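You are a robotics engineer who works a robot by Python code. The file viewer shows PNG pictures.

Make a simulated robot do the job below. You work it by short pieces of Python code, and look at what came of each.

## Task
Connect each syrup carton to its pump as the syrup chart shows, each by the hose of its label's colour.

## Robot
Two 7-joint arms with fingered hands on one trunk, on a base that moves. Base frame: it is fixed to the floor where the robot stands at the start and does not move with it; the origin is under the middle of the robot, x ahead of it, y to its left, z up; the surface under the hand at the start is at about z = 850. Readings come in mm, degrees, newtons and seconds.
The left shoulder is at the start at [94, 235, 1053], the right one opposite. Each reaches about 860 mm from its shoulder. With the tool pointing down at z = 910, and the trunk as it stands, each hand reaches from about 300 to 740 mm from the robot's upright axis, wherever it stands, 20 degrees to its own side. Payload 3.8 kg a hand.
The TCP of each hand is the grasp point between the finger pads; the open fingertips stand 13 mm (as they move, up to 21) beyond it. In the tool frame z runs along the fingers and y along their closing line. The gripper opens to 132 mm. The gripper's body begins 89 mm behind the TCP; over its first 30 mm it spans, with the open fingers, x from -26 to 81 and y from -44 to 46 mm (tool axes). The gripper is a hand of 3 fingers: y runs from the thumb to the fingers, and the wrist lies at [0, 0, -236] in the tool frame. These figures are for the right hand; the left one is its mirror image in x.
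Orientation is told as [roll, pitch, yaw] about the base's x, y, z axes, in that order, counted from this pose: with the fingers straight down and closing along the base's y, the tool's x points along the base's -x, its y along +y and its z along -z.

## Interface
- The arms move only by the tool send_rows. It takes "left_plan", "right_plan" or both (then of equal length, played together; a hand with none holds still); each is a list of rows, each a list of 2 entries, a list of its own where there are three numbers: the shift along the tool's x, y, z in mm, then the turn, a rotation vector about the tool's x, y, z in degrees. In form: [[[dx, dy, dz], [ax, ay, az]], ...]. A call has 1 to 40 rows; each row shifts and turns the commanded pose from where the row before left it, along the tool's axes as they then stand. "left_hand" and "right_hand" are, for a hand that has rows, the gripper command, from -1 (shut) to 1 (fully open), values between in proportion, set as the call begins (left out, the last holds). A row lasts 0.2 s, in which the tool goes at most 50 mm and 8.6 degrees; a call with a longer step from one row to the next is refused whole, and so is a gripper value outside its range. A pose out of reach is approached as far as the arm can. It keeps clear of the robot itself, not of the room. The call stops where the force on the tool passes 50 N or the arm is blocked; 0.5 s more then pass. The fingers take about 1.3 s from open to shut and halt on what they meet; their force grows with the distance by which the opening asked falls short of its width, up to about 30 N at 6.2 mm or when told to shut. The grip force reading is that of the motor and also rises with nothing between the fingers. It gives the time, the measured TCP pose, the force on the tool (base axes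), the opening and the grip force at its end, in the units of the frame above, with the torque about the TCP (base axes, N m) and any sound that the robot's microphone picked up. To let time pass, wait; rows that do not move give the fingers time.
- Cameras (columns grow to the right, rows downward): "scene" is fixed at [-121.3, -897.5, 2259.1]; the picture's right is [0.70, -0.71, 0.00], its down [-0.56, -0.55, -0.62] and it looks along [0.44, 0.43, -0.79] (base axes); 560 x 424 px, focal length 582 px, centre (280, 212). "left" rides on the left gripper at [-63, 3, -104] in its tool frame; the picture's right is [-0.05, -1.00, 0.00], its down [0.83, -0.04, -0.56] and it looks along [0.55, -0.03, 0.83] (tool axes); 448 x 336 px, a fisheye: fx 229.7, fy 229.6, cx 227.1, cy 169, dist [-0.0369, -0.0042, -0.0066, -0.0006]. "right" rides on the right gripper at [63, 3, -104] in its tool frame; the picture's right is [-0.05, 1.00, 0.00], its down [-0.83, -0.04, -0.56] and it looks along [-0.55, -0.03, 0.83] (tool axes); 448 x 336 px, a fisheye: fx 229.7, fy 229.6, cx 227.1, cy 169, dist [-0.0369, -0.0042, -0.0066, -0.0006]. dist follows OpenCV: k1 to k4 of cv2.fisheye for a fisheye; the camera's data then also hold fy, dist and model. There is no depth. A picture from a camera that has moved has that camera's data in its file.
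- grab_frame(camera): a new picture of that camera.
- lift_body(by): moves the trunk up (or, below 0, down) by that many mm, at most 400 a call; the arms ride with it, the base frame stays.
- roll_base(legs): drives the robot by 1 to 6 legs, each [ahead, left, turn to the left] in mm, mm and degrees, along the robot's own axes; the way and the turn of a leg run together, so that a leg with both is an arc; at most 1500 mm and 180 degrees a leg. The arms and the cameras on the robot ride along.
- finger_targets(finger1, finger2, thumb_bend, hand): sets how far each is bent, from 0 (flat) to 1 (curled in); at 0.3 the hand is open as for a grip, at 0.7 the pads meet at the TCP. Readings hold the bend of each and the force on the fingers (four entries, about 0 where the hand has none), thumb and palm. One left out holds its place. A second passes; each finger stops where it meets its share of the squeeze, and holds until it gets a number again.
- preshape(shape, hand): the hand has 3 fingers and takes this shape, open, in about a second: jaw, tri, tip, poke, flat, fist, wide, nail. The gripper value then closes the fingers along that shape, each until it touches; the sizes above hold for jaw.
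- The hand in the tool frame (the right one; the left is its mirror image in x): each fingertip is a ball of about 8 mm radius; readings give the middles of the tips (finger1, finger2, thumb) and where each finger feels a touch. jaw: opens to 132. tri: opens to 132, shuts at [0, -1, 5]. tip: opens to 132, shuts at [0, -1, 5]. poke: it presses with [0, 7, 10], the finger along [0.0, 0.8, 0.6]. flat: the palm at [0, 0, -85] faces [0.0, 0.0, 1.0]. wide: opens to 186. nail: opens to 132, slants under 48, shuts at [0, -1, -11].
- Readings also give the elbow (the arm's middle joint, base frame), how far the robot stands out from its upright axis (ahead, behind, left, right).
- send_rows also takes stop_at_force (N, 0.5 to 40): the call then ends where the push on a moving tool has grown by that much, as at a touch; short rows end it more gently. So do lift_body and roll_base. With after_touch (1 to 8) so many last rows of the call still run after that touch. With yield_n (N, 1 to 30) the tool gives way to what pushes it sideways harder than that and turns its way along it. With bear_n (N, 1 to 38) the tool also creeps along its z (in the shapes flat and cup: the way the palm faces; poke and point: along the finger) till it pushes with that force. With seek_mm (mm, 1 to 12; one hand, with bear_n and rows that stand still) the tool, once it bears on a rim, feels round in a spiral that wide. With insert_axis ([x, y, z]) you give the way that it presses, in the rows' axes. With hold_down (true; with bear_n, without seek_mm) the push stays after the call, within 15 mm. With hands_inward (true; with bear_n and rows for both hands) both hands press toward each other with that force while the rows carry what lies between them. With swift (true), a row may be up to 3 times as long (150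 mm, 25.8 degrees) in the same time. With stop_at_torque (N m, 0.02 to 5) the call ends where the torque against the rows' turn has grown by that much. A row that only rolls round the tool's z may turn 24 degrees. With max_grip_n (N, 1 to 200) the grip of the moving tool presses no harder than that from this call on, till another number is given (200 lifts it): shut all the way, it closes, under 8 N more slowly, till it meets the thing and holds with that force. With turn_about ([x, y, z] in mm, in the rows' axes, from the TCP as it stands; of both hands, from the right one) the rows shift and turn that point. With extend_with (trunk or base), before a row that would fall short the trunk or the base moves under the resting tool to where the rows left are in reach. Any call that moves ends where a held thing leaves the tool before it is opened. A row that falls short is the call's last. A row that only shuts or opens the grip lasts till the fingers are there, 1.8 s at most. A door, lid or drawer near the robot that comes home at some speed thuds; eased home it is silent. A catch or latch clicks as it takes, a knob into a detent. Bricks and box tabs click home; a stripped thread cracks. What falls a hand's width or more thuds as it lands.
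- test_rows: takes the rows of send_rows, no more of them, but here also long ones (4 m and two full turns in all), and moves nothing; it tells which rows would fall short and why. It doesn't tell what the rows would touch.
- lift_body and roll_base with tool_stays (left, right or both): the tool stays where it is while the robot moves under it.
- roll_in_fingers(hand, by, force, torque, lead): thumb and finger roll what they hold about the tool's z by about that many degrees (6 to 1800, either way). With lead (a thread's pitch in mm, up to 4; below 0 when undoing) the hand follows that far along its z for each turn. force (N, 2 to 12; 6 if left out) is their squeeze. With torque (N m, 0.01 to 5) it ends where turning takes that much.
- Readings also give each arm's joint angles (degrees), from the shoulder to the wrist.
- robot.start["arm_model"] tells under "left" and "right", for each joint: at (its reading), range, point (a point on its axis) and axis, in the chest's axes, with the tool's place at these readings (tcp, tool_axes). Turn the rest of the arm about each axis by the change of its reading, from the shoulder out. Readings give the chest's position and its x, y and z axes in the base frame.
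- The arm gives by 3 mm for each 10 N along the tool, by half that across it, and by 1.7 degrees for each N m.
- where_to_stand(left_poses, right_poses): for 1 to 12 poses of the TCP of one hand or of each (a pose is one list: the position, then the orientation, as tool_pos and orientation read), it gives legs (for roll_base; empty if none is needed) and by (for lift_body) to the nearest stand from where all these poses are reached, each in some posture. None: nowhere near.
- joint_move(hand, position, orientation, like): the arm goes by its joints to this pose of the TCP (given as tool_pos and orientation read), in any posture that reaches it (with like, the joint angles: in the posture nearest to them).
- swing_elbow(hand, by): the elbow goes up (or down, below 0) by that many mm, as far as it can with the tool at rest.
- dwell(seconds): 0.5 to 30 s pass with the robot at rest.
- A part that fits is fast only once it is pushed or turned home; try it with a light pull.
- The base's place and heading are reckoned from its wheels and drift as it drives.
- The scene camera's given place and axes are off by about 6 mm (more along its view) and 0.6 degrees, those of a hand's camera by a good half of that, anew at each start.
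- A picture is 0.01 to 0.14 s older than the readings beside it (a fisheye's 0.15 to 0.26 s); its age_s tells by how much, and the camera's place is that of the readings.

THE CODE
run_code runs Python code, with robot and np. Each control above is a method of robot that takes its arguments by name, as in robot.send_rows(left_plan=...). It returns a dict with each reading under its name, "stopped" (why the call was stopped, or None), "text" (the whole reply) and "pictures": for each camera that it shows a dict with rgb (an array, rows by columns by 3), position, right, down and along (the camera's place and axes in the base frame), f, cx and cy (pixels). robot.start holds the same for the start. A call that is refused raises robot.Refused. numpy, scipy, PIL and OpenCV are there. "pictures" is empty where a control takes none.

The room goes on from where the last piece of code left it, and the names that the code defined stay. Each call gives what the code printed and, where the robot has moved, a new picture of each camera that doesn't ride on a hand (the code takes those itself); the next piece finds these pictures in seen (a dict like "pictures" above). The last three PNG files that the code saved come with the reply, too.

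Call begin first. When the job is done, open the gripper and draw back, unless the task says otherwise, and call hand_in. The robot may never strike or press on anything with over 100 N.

Request:
begin()

```text
The code runs in /workdir/runs/start0.
time_s: 0.0
left_tool_pos: [417.2, 137.5, 987.0]
left_orientation: [0.0, 0.0, 0.0]
left_wrist_force: [-0.5, -0.4, -0.3]
left_moment: [-0.01, 0.0, 0.03]
left_grip_width: 131.9
left_finger_force: 0.0
left_shape: jaw
left_bend: [0.3, 0.3, 0.3]
left_finger forces: [0.0, 0.1, 0.1, 0.0, 0.0, 0.0]
left_fingertips: [[-11.6, 74.4, 4.0], [11.8, 74.0, 5.7], [-0.1, -74.6, 4.1]]
left_joint angles: [110.9, 60.6, -42.4, 116.2, -71.9, 115.2, -4.3]
left_elbow: [370.6, 398.8, 1090.9]
right_tool_pos: [395.6, -191.5, 987.5]
right_orientation: [0.0, -0.3, 0.0]
right_wrist_force: [-0.5, 0.1, 0.0]
right_moment: [-0.02, -0.03, -0.01]
right_grip_width: 132.1
right_finger_force: 0.0
right_shape: jaw
right_bend: [0.3, 0.3, 0.3]
right_finger forces: [0.0, 0.1, 0.0, 0.1, 0.0, 0.0]
right_fingertips: [[12.4, 74.0, 5.4], [-11.3, 74.0, 4.9], [-0.3, -75.2, 4.0]]
right_joint angles: [105.5, 70.5, -36.4, 122.6, 112.1, -115.2, -7.5]
right_elbow: [332.7, -444.6, 1087.5]
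trunk travel left (down, up): [-350.0, 132.0]
robot x, y, heading: [1.3, -1.4, -0.2]
stands out: [505.0, 280.0, 474.0, 523.0]
chest position: [46.4, -0.0, 1048.0]
chest axes: [[0.874, 0.0, -0.4859], [0.0, 1.0, 0.0], [0.4859, 0.0, 0.874]]
at 0 s; pictures: scene
```

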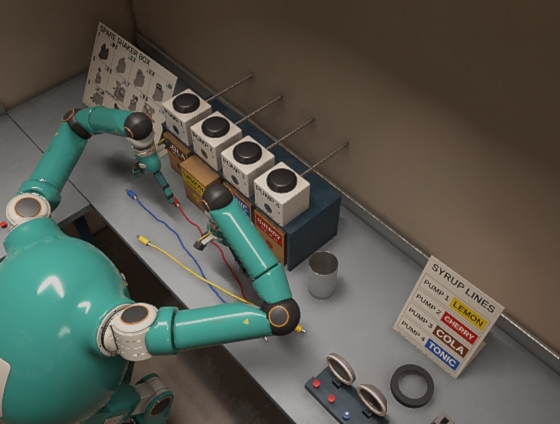

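```python
from PIL import Image
import cv2, json
def save(p,name,s=2):
    im=Image.fromarray(p['rgb'] if isinstance(p,dict) else p)
    im=im.resize((int(im.width*s),int(im.height*s)),Image.LANCZOS); im.save(name)
print(robot.start.keys())
print(robot.start['arm_model'])
for c in ['scene','left','right']:
    r=robot.grab_frame(camera=c)
    p=r['pictures'][c]
    print(c,{k:v for k,v in p.items() if k!='rgb'})
    save(p,c+'.png',2.5)
```

```text
dict_keys(['stopped', 'text', 'time_s', 'left_tool_pos', 'left_orientation', 'left_wrist_force', 'left_moment', 'left_grip_width', 'left_finger_force', 'left_shape', 'left_bend', 'left_finger forces', 'left_fingertips', 'left_joint angles', 'left_elbow', 'right_tool_pos', 'right_orientation', 'right_wrist_force', 'right_moment', 'right_grip_width', 'right_finger_force', 'right_shape', 'right_bend', 'right_finger forces', 'right_fingertips', 'right_joint angles', 'right_elbow', 'trunk travel left (down, up)', 'robot x, y, heading', 'stands out', 'chest position', 'chest axes', 'pictures', 'arm_model'])
{'left': {'at': [110.88, 60.59, -42.37, 116.21, -71.94, 115.16, -4.25], 'range': [[-66.0, 170.0], [-23.0, 147.0], [-147.0, 147.0], [2.0, 144.0], [-164.0, 164.0], [-115.0, 115.0], [-172.0, 172.0]], 'point': [[20.0, 173.9, 0.0], [39.1, 234.7, 26.4], [104.7, 290.8, 70.0], [262.9, 400.4, 191.5], [269.1, 320.4, 250.8], [239.2, 137.7, 332.6], [265.9, 137.7, 284.5]], 'axis': [[0.0, -0.9553, -0.2955], [-0.3564, -0.2761, 0.8926], [-0.6789, -0.5799, -0.4504], [0.7145, -0.3802, -0.5874], [0.1479, 0.9026, -0.4043], [0.8716, 0.0742, 0.4845], [-0.4859, 0.0, 0.874]], 'slides': [False, False, False, False, False, False, False], 'tcp': [354.0, 137.7, 126.0], 'tool_axes': [[-0.874, 0.0, -0.4859], [0.0, 1.0, 0.0], [0.4859, 0.0, -0.874]]}, 'right':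 {'at': [105.5, 70.55, -36.44, 122.6, 112.13, -115.16, -7.54], 'range': [[-66.0, 170.0], [-23.0, 147.0], [-147.0, 147.0], [2.0, 144.0], [-164.0, 164.0], [-115.0, 115.0], [-172.0, 172.0]], 'point': [[20.0, -173.9, 0.0], [39.7, -235.3, 24.7], [95.3, -304.9, 62.4], [232.3, -449.3, 172.7], [240.6, -372.1, 235.2], [219.5, -190.5, 321.9], [246.4, -190.5, 274.0]], 'axis': [[0.0, -0.9553, 0.2955], [0.2672, -0.2848, -0.9206], [0.5751, -0.7194, 0.3895], [-0.7808, -0.3406, 0.5239], [-0.1041, 0.8976, 0.4284], [0.8648, -0.131, 0.4847], [0.4888, -0.0007, -0.8724]], 'slides': [False, False, False, False, False, False, False], 'tcp': [335.1, -190.6, 115.7], 'tool_axes': [[-0.8724, -0.0003, -0.4888], [0.0001, 1.0, -0.0007], [0.4888, -0.0007, -0.8724]]}}
scene {'position': array([-121.3, -897.5, 2259.1]), 'right': array([ 0.7016, -0.7126,  0.    ]), 'down': array([-0.5617, -0.553 , -0.6154]), 'along': array([ 0.4386,  0.4318, -0.7882]), 'f': 582.5, 'cx': 280.0, 'cy': 212.0, 'age_s': 0.031}
left {'position': array([ 481. ,  142.1, 1091.2]), 'right': array([ 0.0517, -0.9986, -0.0011]), 'down': array([-0.8305, -0.0435,  0.5554]), 'along': array([-0.5546, -0.0278, -0.8316]), 'f': 229.7, 'cx': 227.1, 'cy': 169.0, 'fy': 229.6, 'dist': array([-0.0369, -0.0042, -0.0066, -0.0006]), 'model': 'fisheye', 'age_s': 0.187}
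right {'position': array([ 332.5, -187.5, 1090.4]), 'right': array([ 0.0505,  0.9988, -0.0021]), 'down': array([ 0.8278, -0.0407,  0.5596]), 'along': array([ 0.5587, -0.03  , -0.8288]), 'f': 229.7, 'cx': 227.1, 'cy': 169.0, 'fy': 229.6, 'dist': array([-0.0369, -0.0042, -0.0066, -0.0006]), 'model': 'fisheye', 'age_s': 0.188}
at 0 s; pictures: scene.png, left.png, right.png
```

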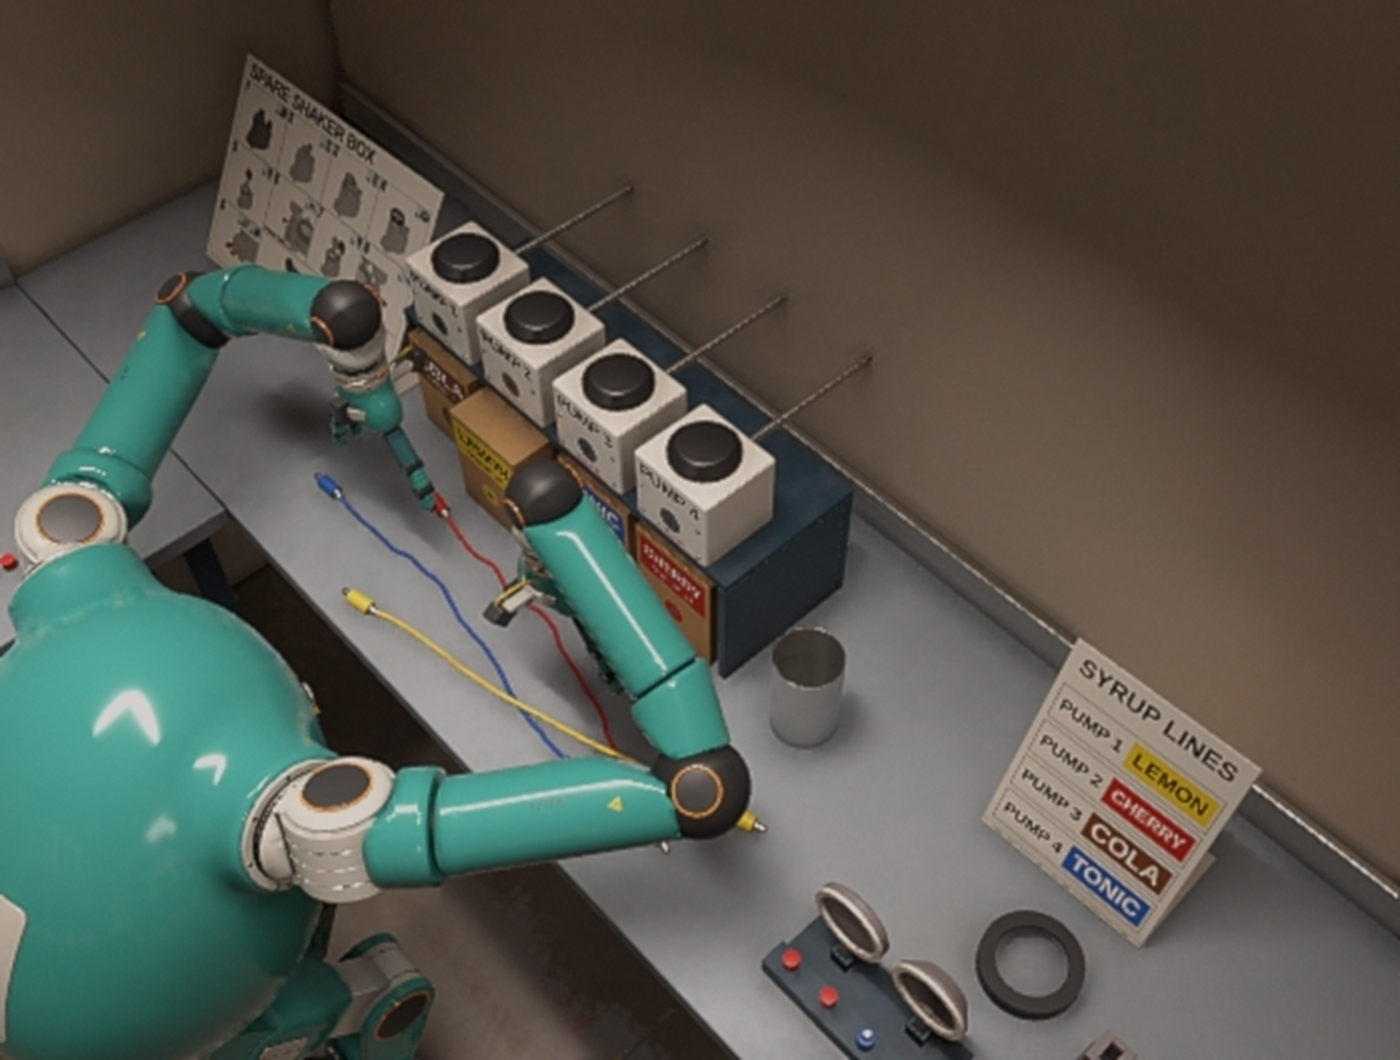

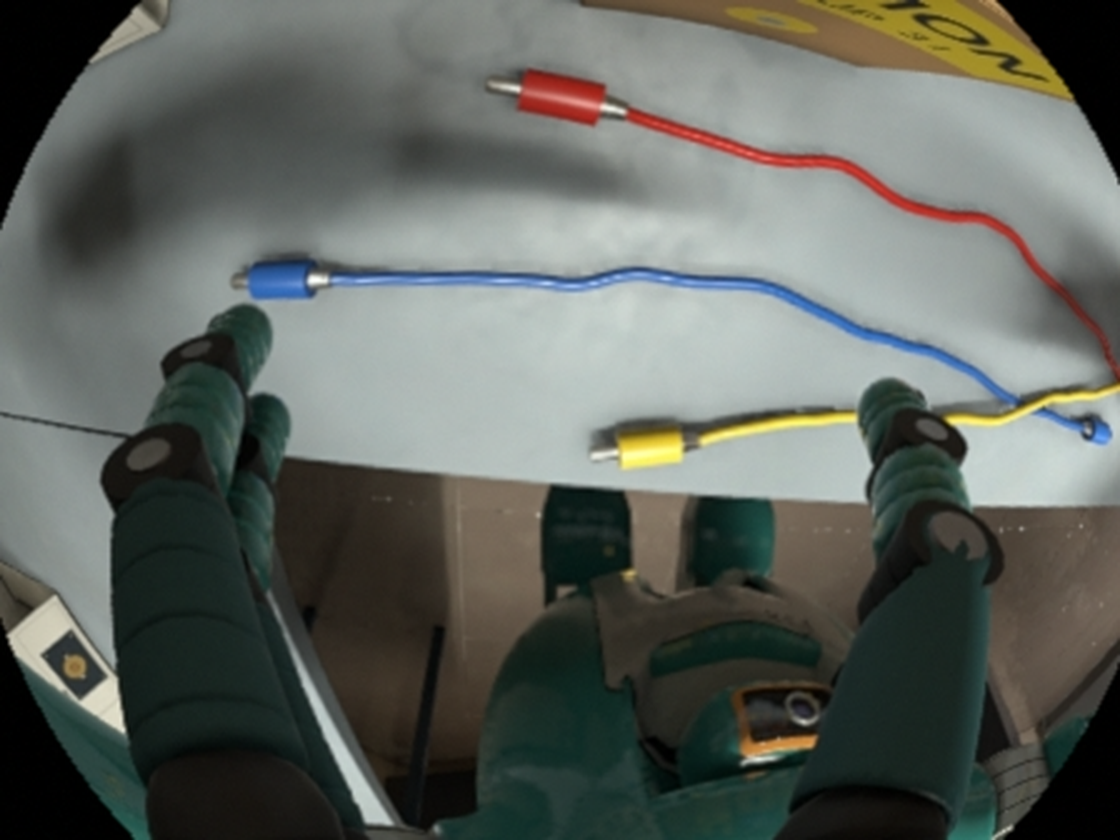

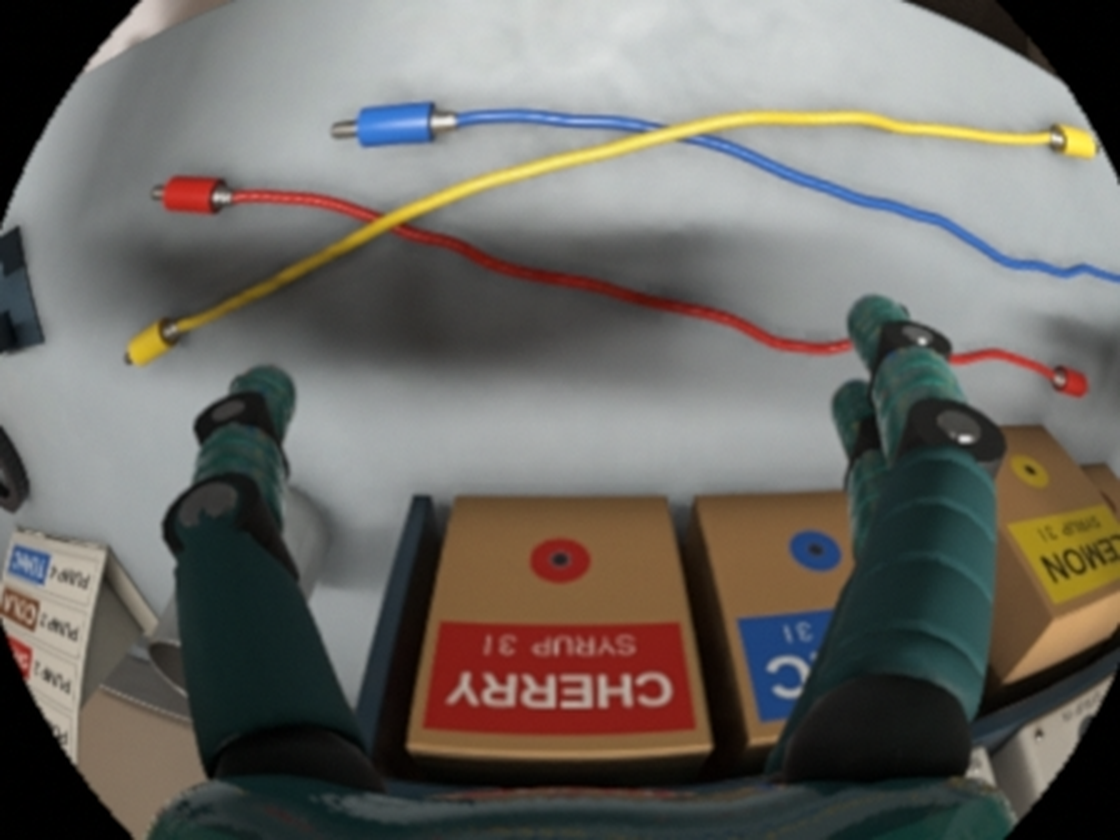

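```python
from scipy.spatial.transform import Rotation as Rot
R0=np.diag([-1.,1,-1])
def o2R(o): return Rot.from_euler('xyz',o,degrees=True).as_matrix()@R0
def R2o(R): return Rot.from_matrix(R@R0.T).as_euler('xyz',degrees=True)
def ray(p,u,v):
    if p.get('model')=='fisheye':
        x=(u-p['cx'])/p['f']; y=(v-p['cy'])/p['fy']
        td=np.hypot(x,y); k=p['dist']; t=td
        for i in range(20):
            f=t*(1+k[0]*t**2+k[1]*t**4+k[2]*t**6+k[3]*t**8)-td
            df=1+3*k[0]*t**2+5*k[1]*t**4+7*k[2]*t**6+9*k[3]*t**8
            t-=f/df
        s=np.sin(t)/td if td>1e-9 else 1
        d=np.array([x*s,y*s,np.cos(t)])
    else:
        d=np.array([(u-p['cx'])/p['f'],(v-p['cy'])/p['f'],1.])
    w=d[0]*np.array(p['right'])+d[1]*np.array(p['down'])+d[2]*np.array(p['along'])
    return np.array(p['position'],float),w/np.linalg.norm(w)
def proj(p,X):
    d=np.array(X,float)-p['position']
    x,y,z=d@p['right'],d@p['down'],d@p['along']
    if p.get('model')=='fisheye':
        r=np.hypot(x,y); t=np.arctan2(r,z); k=p['dist']
        td=t*(1+k[0]*t**2+k[1]*t**4+k[2]*t**6+k[3]*t**8)
        return np.array([p['cx']+p['f']*td*x/r,p['cy']+p['fy']*td*y/r])
    return np.array([p['cx']+p['f']*x/z,p['cy']+p['f']*y/z])
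def onplane(p,u,v,val=850,ax=2):
    o,d=ray(p,u,v); return o+d*(val-o[ax])/d[ax]
def tri(obs):
    A=np.zeros((3,3));b=np.zeros(3)
    rs=[ray(*o) for o in obs]
    for o,d in rs:
        M=np.eye(3)-np.outer(d,d);A+=M;b+=M@o
    X=np.linalg.solve(A,b)
    return X,[round(float(np.linalg.norm(np.cross(X-o,d))),1) for o,d in rs]
def grab(c):
    return robot.grab_frame(camera=c)['pictures'][c]
np.set_printoptions(precision=1,suppress=True)
S0=grab('scene');L0=grab('left');R0p=grab('right')
def U(u,v,s=2.5): return ((u+.5)/s-.5,(v+.5)/s-.5)
for n,(u,v) in dict(redL=(562,97),blueL=(282,280),yelL=(650,447),blueR=(1097,430)).items(): print(n,onplane(L0,*U(u,v),858))
for n,(u,v) in dict(blueR=(397,124),redR=(192,194),yelR=(150,343),yelL=(1075,141),redL=(1072,380)).items(): print(n,onplane(R0p,*U(u,v),858))
print(tri([(L0,*U(650,447)),(R0p,*U(1075,141)),(S0,*U(360,600))]))
print(tri([(L0,*U(562,97)),(R0p,*U(1072,380))]))
print('cherry port',tri([(R0p,*U(560,560)),(S0,*U(674,611))]))
print('lemon port',tri([(R0p,*U(1030,471)),(S0,*U(490,494)),(L0,*U(772,20))]))
for u,v in [(443,323),(511,384),(588,449),(669,520)]: print(onplane(S0,*U(u,v),560,0))
for u,v in [(225,512),(745,1058),(20,285),(340,80),(1399,900),(805,725),(1030,965),(725,672)]: print(onplane(S0,*U(u,v),850))
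```

```text
redL [477.9 144.7 858. ]
blueL [398.8 272.  858. ]
yelL [313.2  92.4 858. ]
blueR [ 340.6 -272.   858. ]
blueR [ 340.3 -257.6  858. ]
redR [ 349.5 -367.4  858. ]
yelR [ 423.5 -427.1  858. ]
yelL [314.6  93.6 858. ]
redL [470.8 142.  858. ]
(array([310.1,  91.6, 853.7]), [0.2, 6.4, 6.3])
(array([475.3, 145.8, 854.5]), [2.7, 2.7])
cherry port (array([ 537.4, -206. ,  897.3]), [5.7, 5.7])
lemon port (array([509.3,  76.4, 894.6]), [3.6, 9.5, 7.6])
[ 560.   202.1 1049.7]
[ 560.    81.8 1033.8]
[ 560.   -48.7 1024.3]
[ 560.  -178.  1010.1]
[269.9 315.6 850. ]
[ 236.3 -604.9  850. ]
[301.7 869.6 850. ]
[912.8 940.1 850. ]
[ 822.7 -972.3  850. ]
[ 548.9 -400.4  850. ]
[ 501.9 -744.1  850. ]
[ 536.5 -288.8  850. ]
at 0 s; pictures: none, as the robot has not moved
```

```python
ST={}
def upd(r):
    global ST
    ST=r; return r
upd(robot.grab_frame(camera='left'))
print([k for k in ST.keys()])
def state():
    r=robot.grab_frame(camera='scene')
    return r
def pose(h,r=None):
    r=r or ST
    return np.array(r[h+'_tool_pos'],float),o2R(r[h+'_orientation'])
def mkrows(p0,Ra,p1,Rb,step=40,astep=7.5,n=None):
    rv=Rot.from_matrix(Ra.T@Rb).as_rotvec()
    if n is None:
        n=int(max(1,np.ceil(np.linalg.norm(p1-p0)/step),np.ceil(np.degrees(np.linalg.norm(rv))/astep)))
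    rows=[];R=Ra.copy();dp=(p1-p0)/n;dR=Rot.from_rotvec(rv/n).as_matrix()
    for i in range(n):
        rows.append([(R.T@dp).tolist(),np.degrees(rv/n).tolist()]);R=R@dR
    return rows
def show(h,r=None):
    r=r or ST
    print(h,'t',r['time_s'],'pos',r[h+'_tool_pos'],'ori',r[h+'_orientation'],'F',r[h+'_wrist_force'],'M',r[h+'_moment'],'w',r[h+'_grip_width'],'gf',r[h+'_finger_force'],'J',r[h+'_joint angles'],'elb',r[h+'_elbow'],'STOP' if r['stopped'] else '',r['stopped'] or '')
def asR(o):
    o=np.array(o,float)
    return o if o.shape==(3,3) else o2R(o)
def path(h,wps,step=40,astep=7.5):
    p,R=pose(h);rows=[]
    for q,o in wps:
        q=p if q is None else np.array(q,float);Rq=R if o is None else asR(o)
        rows+=mkrows(p,R,q,Rq,step,astep);p,R=q,Rq
    return rows
def test(h,wps):
    rows=path(h,wps)
    r=robot.test_rows(**{h+'_plan':rows});print(r['text'][:900])
def go(h,wps,step=40,astep=7.5,grip=None,quiet=False,**kw):
    rows=path(h,wps,step,astep)
    while rows:
        a={h+'_plan':rows[:40]};rows=rows[40:]
        if grip is not None:a[h+'_hand']=grip
        r=upd(robot.send_rows(**a,**kw))
        if r['stopped']:break
    if not quiet: show(h)
    return r
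print(ST['text'])
```

```text
['stopped', 'text', 'taken', 'pictures']
taken
at 0 s; pictures: none, as the robot has not moved
```

```python
upd(robot.dwell(seconds=0.5)); print(ST['text'])
test('left',[([400,200,1050],[0,-30,0]),([400,200,1100],[0,-90,0])])
test('left',[([400,200,1050],[0,-30,0])])
test('right',[([400,-200,1050],[0,-30,0])])
test('right',[([380,-200,1080],[0,-45,0])])
```

```text
time_s: 0.5
left_tool_pos: [417.2, 137.5, 987.0]
left_orientation: [0.0, 0.0, 0.0]
left_wrist_force: [-0.6, 0.0, 0.0]
left_mean force: [-0.2, 0.38, 0.64]
left_moment: [-0.02, 0.01, 0.02]
left_grip_width: 131.9
left_finger_force: 0.0
left_shape: jaw
left_bend: [0.3, 0.3, 0.3]
left_finger forces: [0.0, 0.0, 0.0, 0.0, 0.0, 0.1]
left_fingertips: [[-11.6, 74.4, 4.0], [11.8, 74.0, 5.7], [-0.1, -74.6, 4.1]]
left_joint angles: [110.9, 60.6, -42.4, 116.2, -72.0, 115.2, -4.3]
left_elbow: [370.6, 398.8, 1090.9]
right_tool_pos: [395.6, -191.6, 987.5]
right_orientation: [0.0, -0.3, 0.0]
right_wrist_force: [0.3, -0.4, 0.3]
right_mean force: [0.19, 0.21, -0.07]
right_moment: [0.02, 0.0, 0.02]
right_grip_width: 132.1
right_finger_force: 0.0
right_shape: jaw
right_bend: [0.3, 0.3, 0.3]
right_finger forces: [0.0, 0.0, 0.0, 0.0, 0.0, 0.0]
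right_fingertips: [[12.4, 74.0, 5.4], [-11.3, 74.0, 4.9], [-0.3, -75.2, 4.0]]
right_joint angles: [105.5, 70.5, -36.4, 122.6, 112.1, -115.2, -7.5]
right_elbow: [332.7, -444.6, 1087.5]
trunk travel left (down, up): [-350.0, 132.0]
robot x, y, heading: [1.3, -1.4, -0.2]
stands out: [505.0, 280.0, 474.0, 523.0]
chest position: [46.4, -0.0, 1048.0]
chest axes: [[0.874, 0.0, -0.4859], [0.0, 1.0, 0.0], [0.4859, 0.0, 0.874]]
left hand would fall short: row 6, 7, 8, 9, 10, 11, 12, 13 (row 6: joint 4, 6 at its end (1 is at the shoulder); short by 4.0 mm and 5.0 degrees; the last pose is in reach with the trunk moved by -200.0 mm; with extend_with the robot looks for a place from which the rows are in reach)
left fingertips at the last pose, as now bent (base frame): [[405.0, 274.0, 1112.0], [405.0, 274.0, 1088.0], [404.0, 125.0, 1100.0]]
every row is in reach
left fingertips at the last pose, as now bent (base frame): [[413.0, 274.0, 1052.0], [392.0, 274.0, 1040.0], [402.0, 125.0, 1047.0]]
every row is in reach
right fingertips at the last pose, as now bent (base frame): [[392.0, -125.0, 1040.0], [413.0, -125.0, 1051.0], [402.0, -274.0, 1046.0]]
right hand would fall short: row 6 (row 6: joint 4, 6 at its end (1 is at the shoulder); short by 15.0 mm and 8.0 degrees; another posture of the arm reaches the last pose; with extend_with the robot looks for a place from which the rows are in reach)
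right fingertips at the last pose, as now bent (base frame): [[375.0, -125.0, 1068.0], [392.0, -125.0, 1085.0], [383.0, -274.0, 1077.0]]
at 1 s; pictures: scene
```

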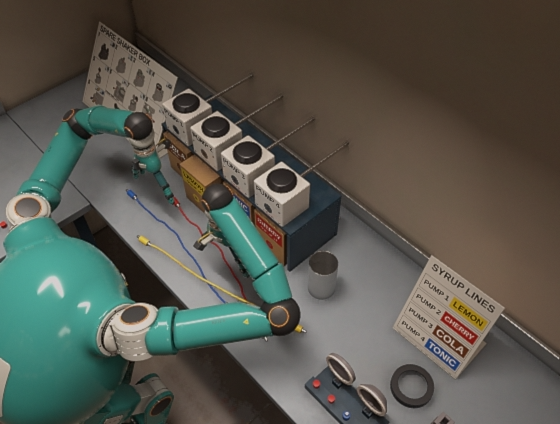

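```python
go('right',[([400,-200,1050],[0,-30,0])])
go('left',[([420,230,1050],[0,-40,0])])
R1=grab('right');L1=grab('left');S1=grab('scene')
save(R1,'right.png',2.5);save(L1,'left.png',2.5)
```

```text
right t 1.8 pos [401.3, -198.4, 1049.6] ori [0.2, -29.9, -0.2] F [0.3, -0.5, -0.7] M [0.0, 0.01, 0.0] w 132.1 gf 0.0 J [119.9, 82.8, -39.2, 138.3, 102.5, -105.7, -4.6] elb [280.6, -479.4, 1152.3]  
left t 3.4 pos [419.5, 228.0, 1050.3] ori [-0.1, -40.2, 0.0] F [0.3, 0.0, -0.2] M [0.0, 0.01, -0.01] w 131.9 gf 0.1 J [107.6, 90.8, -28.3, 143.9, -86.5, 101.0, -10.3] elb [243.7, 510.8, 1134.1]
at 3 s; pictures: scene, right.png, left.png
```

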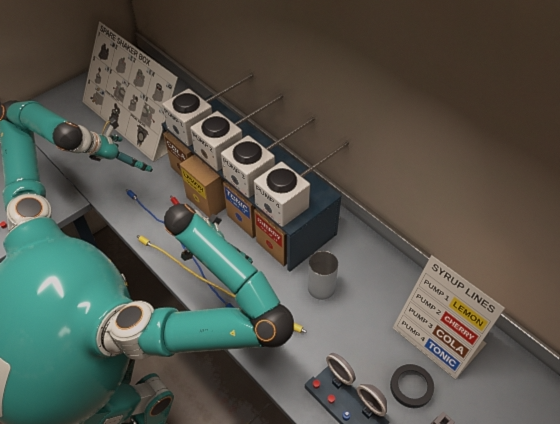

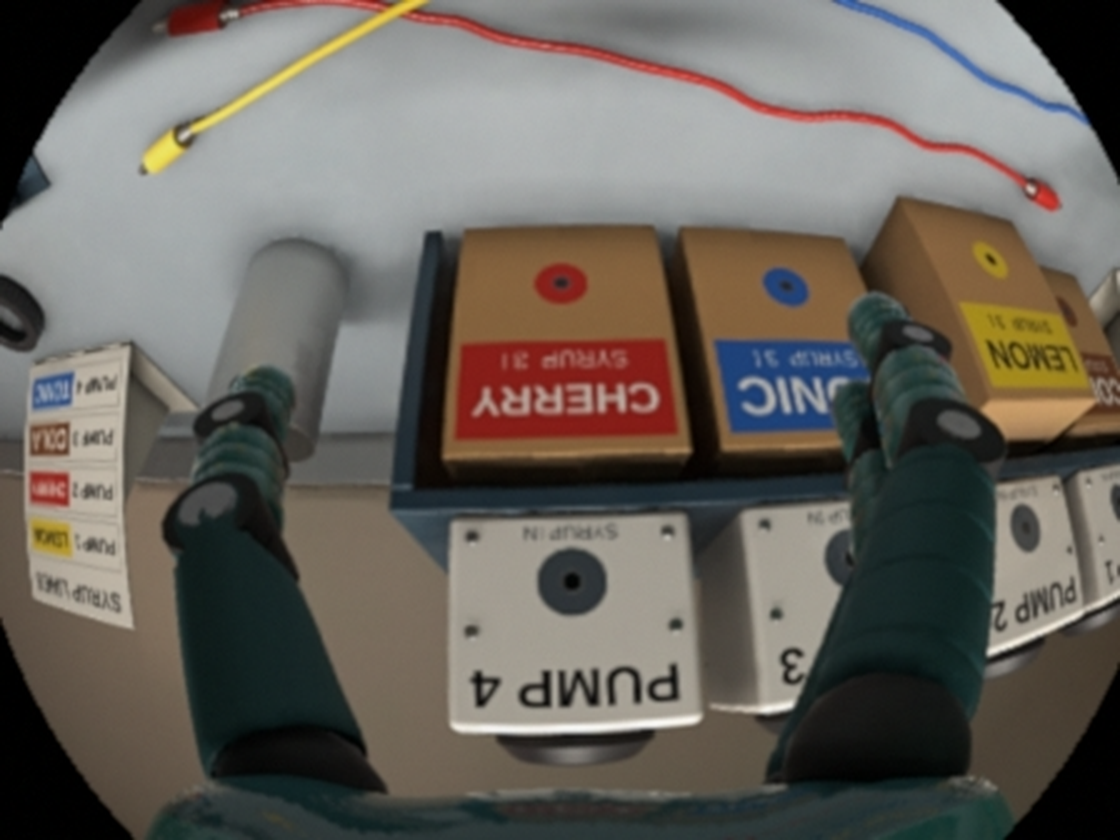

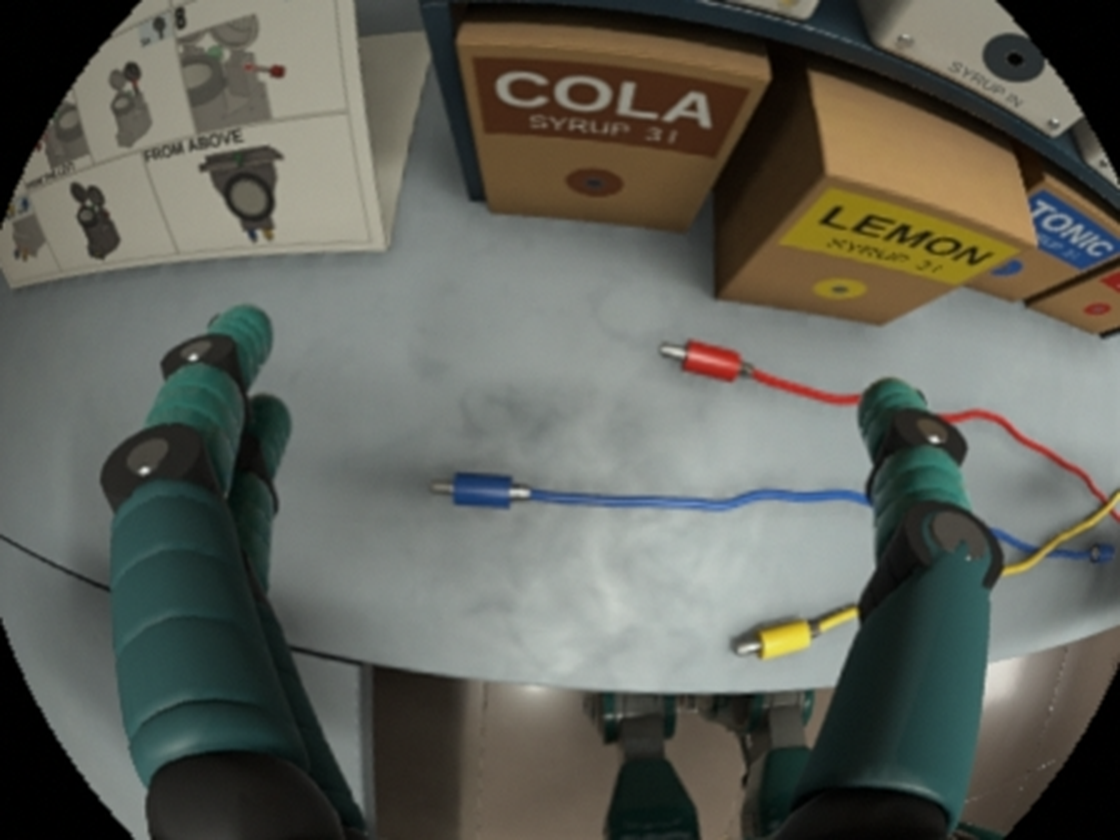

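```python
test('left',[([400,330,1150],[0,-30,20]),([330,520,1200],[0,-30,60])])
test('left',[([400,330,1150],[0,-30,20]),([330,520,1200],[0,-30,60]),([300,600,1250],[0,-70,70])])
test('right',[([400,-350,1150],[0,-20,-20]),([400,-550,1200],[0,-20,-50])])
```

```text
left hand would fall short: row 5, 6, 7, 8, 9, 10 (row 5: joint 1, 6 at its end (1 is at the shoulder); short by 8.0 mm and 1.0 degrees; another posture of the arm reaches the last pose; with extend_with the robot looks for a place from which the rows are in reach)
left fingertips at the last pose, as now bent (base frame): [[273.0, 570.0, 1202.0], [263.0, 552.0, 1190.0], [397.0, 486.0, 1197.0]]
left hand would fall short: row 5, 6, 7, 8, 9, 10 (row 5: joint 1, 6 at its end (1 is at the shoulder); short by 8.0 mm and 1.0 degrees; another posture of the arm reaches the last pose; with extend_with the robot looks for a place from which the rows are in reach)
left fingertips at the last pose, as now bent (base frame): [[234.0, 635.0, 1260.0], [232.0, 628.0, 1238.0], [373.0, 580.0, 1249.0]]
right hand would fall short: row 6, 7, 8, 9, 10, 11 (row 6: joint 1, 6 at its end (1 is at the shoulder); short by 32.0 mm and 5.0 degrees; another posture of the arm reaches the last pose; with extend_with the robot looks for a place from which the rows are in reach)
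right fingertips at the last pose, as now bent (base frame): [[449.0, -495.0, 1194.0], [463.0, -512.0, 1203.0], [342.0, -599.0, 1200.0]]
at 3 s; pictures: scene
```

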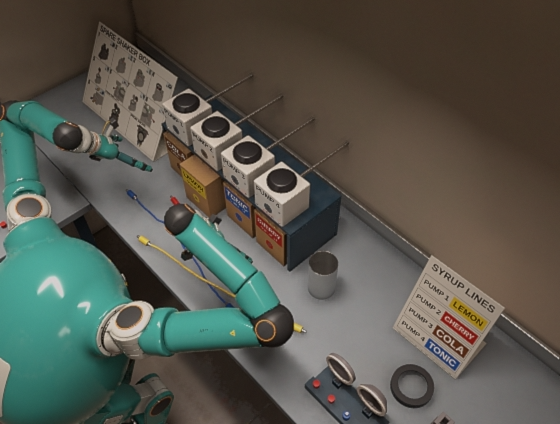

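```python
from scipy.optimize import least_squares
AM=robot.start['arm_model']
def chest(r=None):
    r=r or ST
    return np.array(r['chest position'],float),np.array(r['chest axes'],float).T
def fk(h,q,ch=None,pts=False):
    m=AM[h];R=np.eye(3);t=np.zeros(3);P=[]
    for i in range(7):
        a=np.array(m['axis'][i]);a=a/np.linalg.norm(a);p=np.array(m['point'][i])
        P.append(R@p+t)
        Ri=Rot.from_rotvec(a*np.radians(q[i]-m['at'][i])).as_matrix()
        t=R@(p-Ri@p)+t;R=R@Ri
    c,C=ch or chest()
    pos=C@(R@np.array(m['tcp'])+t)+c;Rt=C@R@np.array(m['tool_axes']).T
    if pts:return pos,Rt,[C@p+c for p in P]
    return pos,Rt
for h in ['left','right']:
    p,R,P=fk(h,ST[h+'_joint angles'],pts=True);print(p,R2o(R),ST[h+'_tool_pos'],ST[h+'_orientation'],P[3],ST[h+'_elbow'])
def ik(h,p,o,q0=None,ch=None,margin=3,w=0.02):
    R=asR(o);rg=np.array(AM[h]['range']);q0=np.array(ST[h+'_joint angles'] if q0 is None else q0,float)
    lo,hi=rg[:,0]+margin,rg[:,1]-margin
    def f(q):
        a,B=fk(h,q,ch);return np.r_[a-p,200*Rot.from_matrix(R.T@B).as_rotvec(),w*(q-q0)]
    s=least_squares(f,np.clip(q0,lo+.01,hi-.01),bounds=(lo,hi),max_nfev=60)
    return s.x,np.linalg.norm(s.fun[:6])
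def ikall(h,p,o,ch=None,n=12):
    rg=np.array(AM[h]['range']);rs=np.random.RandomState(0);out=[]
    for i in range(n):
        q0=rg[:,0]+(rg[:,1]-rg[:,0])*rs.uniform(.15,.85,7)
        q,e=ik(h,np.array(p,float),o,q0,ch,w=0.005)
        if e<1.5: out.append(q)
    for q in out: print(np.round(q),'elb',np.round(fk(h,q,ch,True)[2][3]))
    return out
test('left',[([420,330,1120],[0,-40,20]),([400,600,1130],[0,-50,50])])
test('left',[([420,330,1120],[0,-40,20]),([400,600,1130],[0,-50,50]),([300,750,1150],[0,-70,70])])
test('right',[([420,-350,1100],[0,-30,-20]),([400,-650,1130],[0,-30,-50])])
```

```text
[ 419.4  227.7 1048.3] [ -0.1 -40.   -0.1] [419.5, 228.0, 1050.3] [-0.1, -40.2, 0.0] [ 243.6  510.2 1132. ] [243.7, 510.8, 1134.1]
[ 401.8 -197.2 1048.7] [  0.2 -29.7  -0.1] [401.9, -198.7, 1048.6] [0.3, -29.7, -0.2] [ 280.6 -479.3 1153.1] [280.2, -482.4, 1154.7]
every row is in reach
left fingertips at the last pose, as now bent (base frame): [[351.0, 658.0, 1137.0], [341.0, 647.0, 1118.0], [460.0, 556.0, 1128.0]]
every row is in reach
left fingertips at the last pose, as now bent (base frame): [[234.0, 786.0, 1161.0], [231.0, 778.0, 1138.0], [372.0, 730.0, 1149.0]]
every row is in reach
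right fingertips at the last pose, as now bent (base frame): [[450.0, -596.0, 1123.0], [464.0, -612.0, 1135.0], [343.0, -700.0, 1130.0]]
at 3 s; pictures: scene
```

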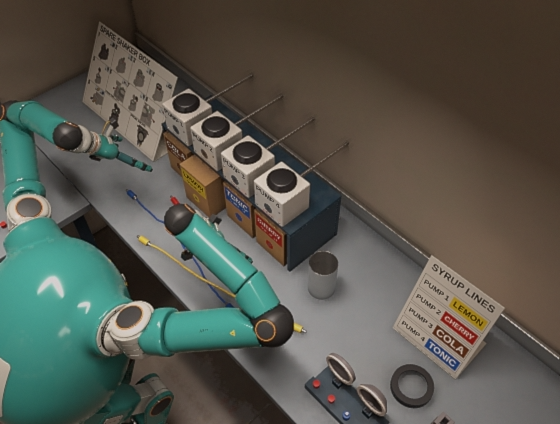

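```python
print(onplane(L1,*U(388,250)),onplane(L1,*U(12,288)),onplane(S1,*U(205,255)),onplane(S1,*U(390,402)))
go('left',[([420,330,1120],[0,-40,20]),([370,580,1150],[0,-50,60])])
L2=grab('left');save(L2,'left.png',2.5)
go('right',[([420,-350,1100],[0,-30,-20]),([380,-650,1150],[0,-30,-60])])
R2=grab('right');save(R2,'right.png',2.5)
S2=grab('scene');save(S2,'scene.png',2.5)
```

```text
[541.3 337.8 850. ] [549.6 776.3 850. ] [520.9 737.  850. ] [528.8 317.6 850. ]
left t 6.1 pos [369.0, 579.9, 1152.3] ori [0.1, -49.8, 60.1] F [0.4, -0.6, 0.8] M [0.02, 0.02, -0.01] w 131.9 gf 0.0 J [102.7, 133.0, -41.4, 118.7, -100.9, 100.1, -18.2] elb [24.1, 523.0, 1186.2]  
right t 9.2 pos [377.9, -651.7, 1151.7] ori [-0.1, -30.3, -59.9] F [0.1, -0.5, 0.0] M [0.02, 0.02, 0.03] w 132.1 gf 0.0 J [87.9, 126.9, -32.5, 85.8, 89.5, -102.6, -39.8] elb [69.4, -523.3, 1194.7]
at 9 s; pictures: scene, left.png, right.png, scene.png
```

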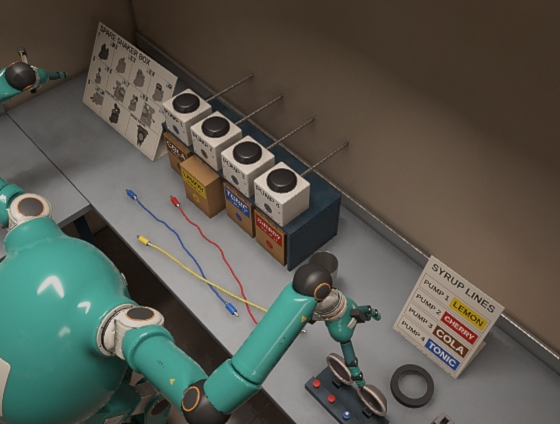

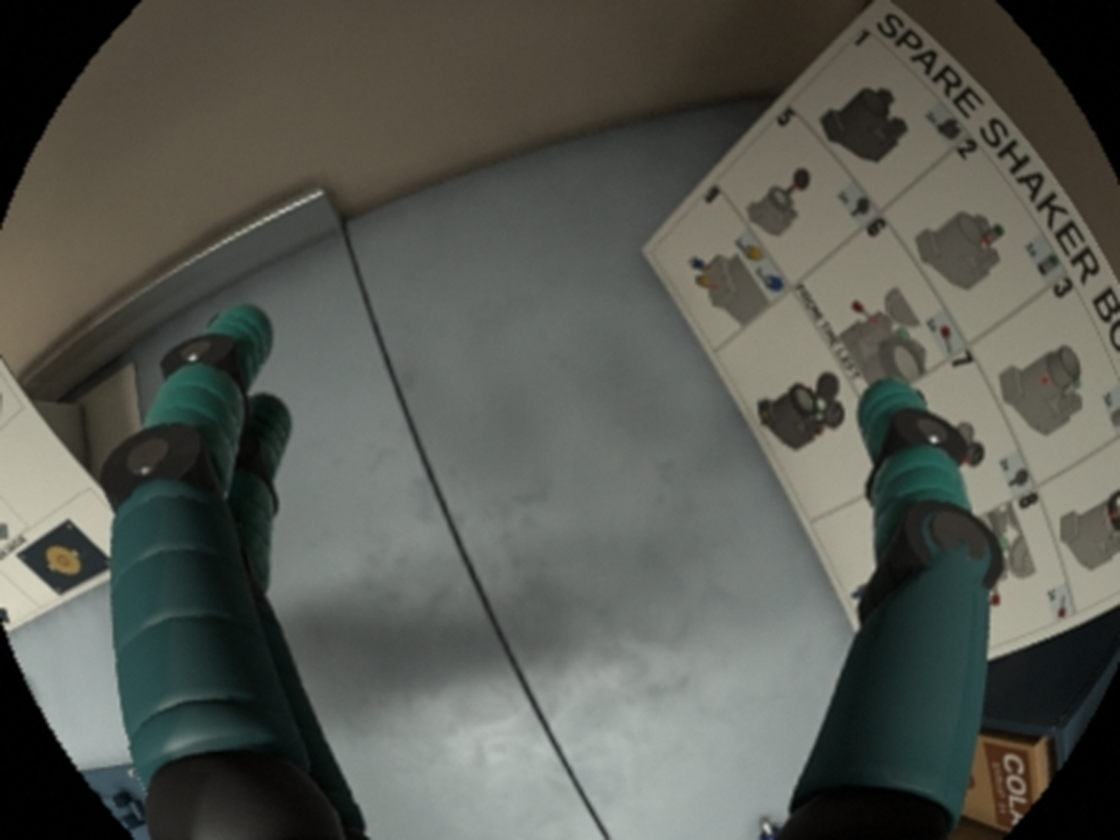

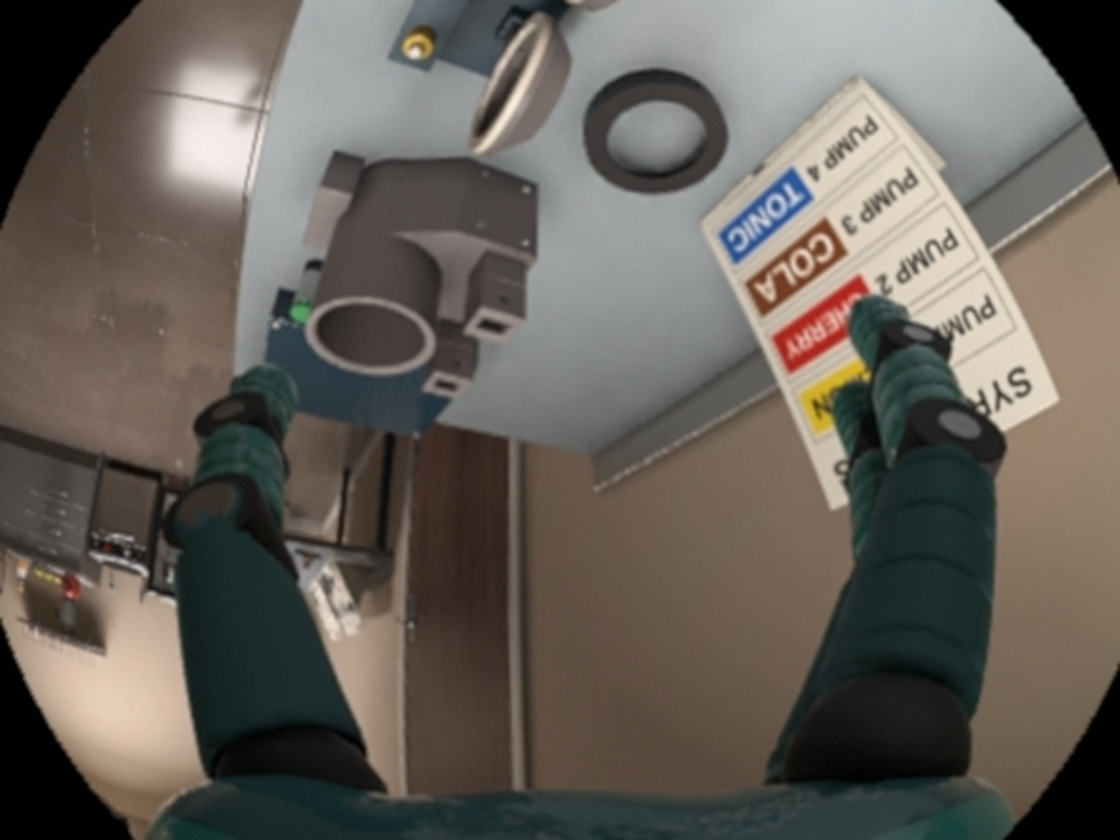

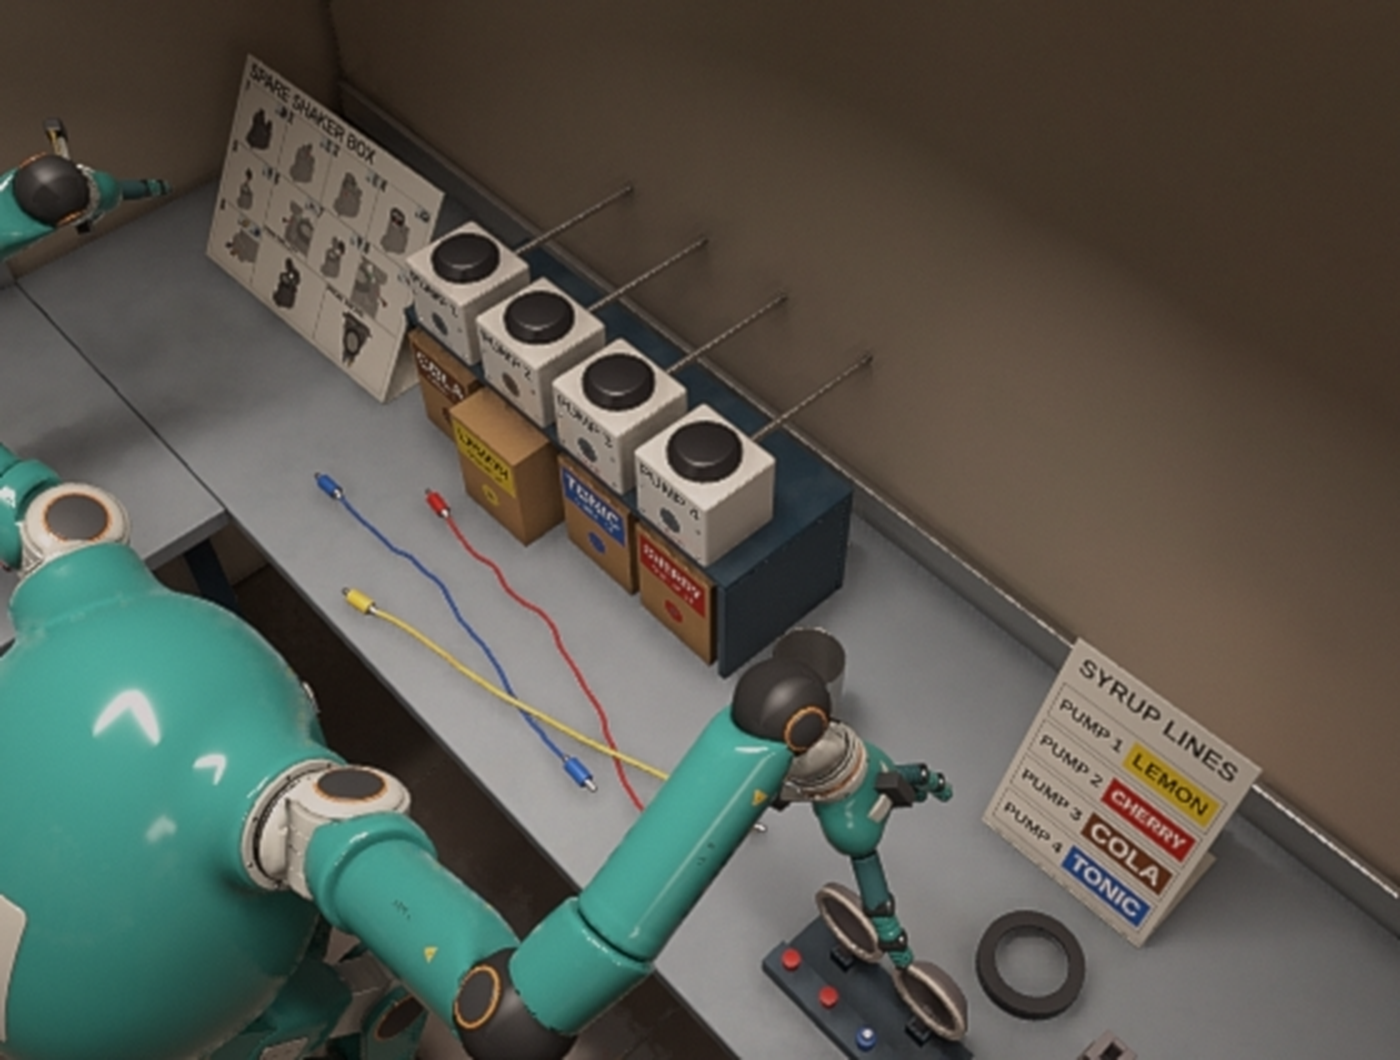

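```python
test('left',[([200,700,1230],[0,-50,110])])
test('left',[([200,700,1230],[0,-50,110]),([50,750,1230],[0,-70,140])])
test('left',[([250,680,1200],[-50,-20,30])])
test('right',[([520,-520,1200],[0,-20,0]),([640,-480,1150],[0,-10,30])])
test('right',[([520,-520,1200],[0,-20,0]),([560,-420,1120],[0,10,0])])
```

```text
every row is in reach
left fingertips at the last pose, as now bent (base frame): [[128.0, 688.0, 1235.0], [134.0, 674.0, 1217.0], [271.0, 731.0, 1226.0]]
left hand would fall short: row 9, 10, 11 (row 9: joint 2, 6 at its end (1 is at the shoulder); short by 20.0 mm and 5.0 degrees; another posture of the arm reaches the last pose; with extend_with the robot looks for a place from which the rows are in reach)
left fingertips at the last pose, as now bent (base frame): [[-2.0, 702.0, 1239.0], [4.0, 696.0, 1216.0], [97.0, 813.0, 1228.0]]
left hand would fall short: row 10, 11 (row 10: joint 6 at its end (1 is at the shoulder); short by 5.0 mm and 3.0 degrees; the last pose is in reach with the trunk moved by 100.0 mm; with extend_with the robot looks for a place from which the rows are in reach)
left fingertips at the last pose, as now bent (base frame): [[257.0, 737.0, 1147.0], [238.0, 725.0, 1138.0], [261.0, 629.0, 1250.0]]
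right hand would fall short: row 11, 12, 13, 14 (row 11: joint 2 at its end (1 is at the shoulder); short by 25.0 mm and 6.0 degrees; no clear posture reaches the last pose from here; it does with the base 71.0 mm ahead and -71.0 to the left; it does with the tool turned by [-26.0, -15.0, -5.0] degrees about the base axes; with extend_with the robot looks for a place from which the rows are in reach)
right fingertips at the last pose, as now bent (base frame): [[594.0, -421.0, 1144.0], [614.0, -409.0, 1148.0], [678.0, -544.0, 1147.0]]
right hand would fall short: row 11, 12, 13 (row 11: joint 2, 6 at its end (1 is at the shoulder); short by 10.0 mm and 3.0 degrees; another posture of the arm reaches the last pose; with extend_with the robot looks for a place from which the rows are in reach)
right fingertips at the last pose, as now bent (base frame): [[548.0, -345.0, 1118.0], [571.0, -345.0, 1114.0], [560.0, -494.0, 1117.0]]
at 9 s; pictures: scene
```

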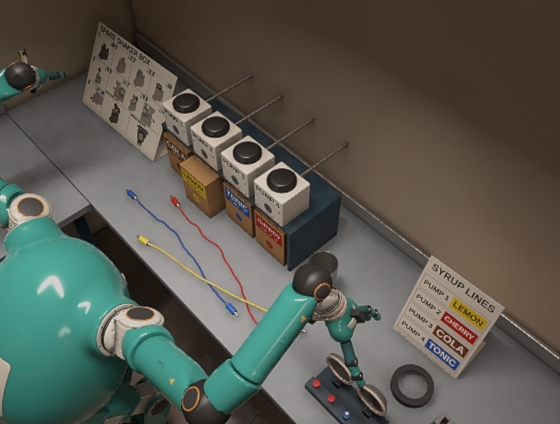

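```python
print(onplane(L2,*U(112,530)),onplane(L2,*U(135,365)),onplane(L2,*U(320,190),900))
go('left',[([230,660,1220],[0,-50,110])])
L3=grab('left');save(L3,'left.png',2.5)
go('right',[([520,-520,1200],[0,-20,0]),([580,-450,1170],[0,-5,0])])
R3=grab('right');save(R3,'right.png',2.5)
```

```text
[-10.1 750.7 850. ] [ 64.2 896.6 850. ] [315.2 922.7 900. ]
left t 11.0 pos [232.5, 662.2, 1218.9] ori [-0.3, -50.2, 110.3] F [0.3, -0.1, -0.6] M [0.0, -0.02, 0.02] w 131.9 gf 0.1 J [71.1, 145.0, -28.8, 94.8, -98.3, 115.5, -1.6] elb [18.2, 465.1, 1263.6]  
right t 14.1 pos [541.7, -494.4, 1191.4] ori [0.3, -15.0, -0.3] F [0.7, 0.1, 0.7] M [-0.01, 0.03, 0.01] w 132.1 gf 0.2 J [-16.8, 146.6, 64.3, 23.4, 111.7, -110.3, -103.9] elb [258.8, -403.5, 1241.2]
at 14 s; pictures: scene, left.png, right.png
```

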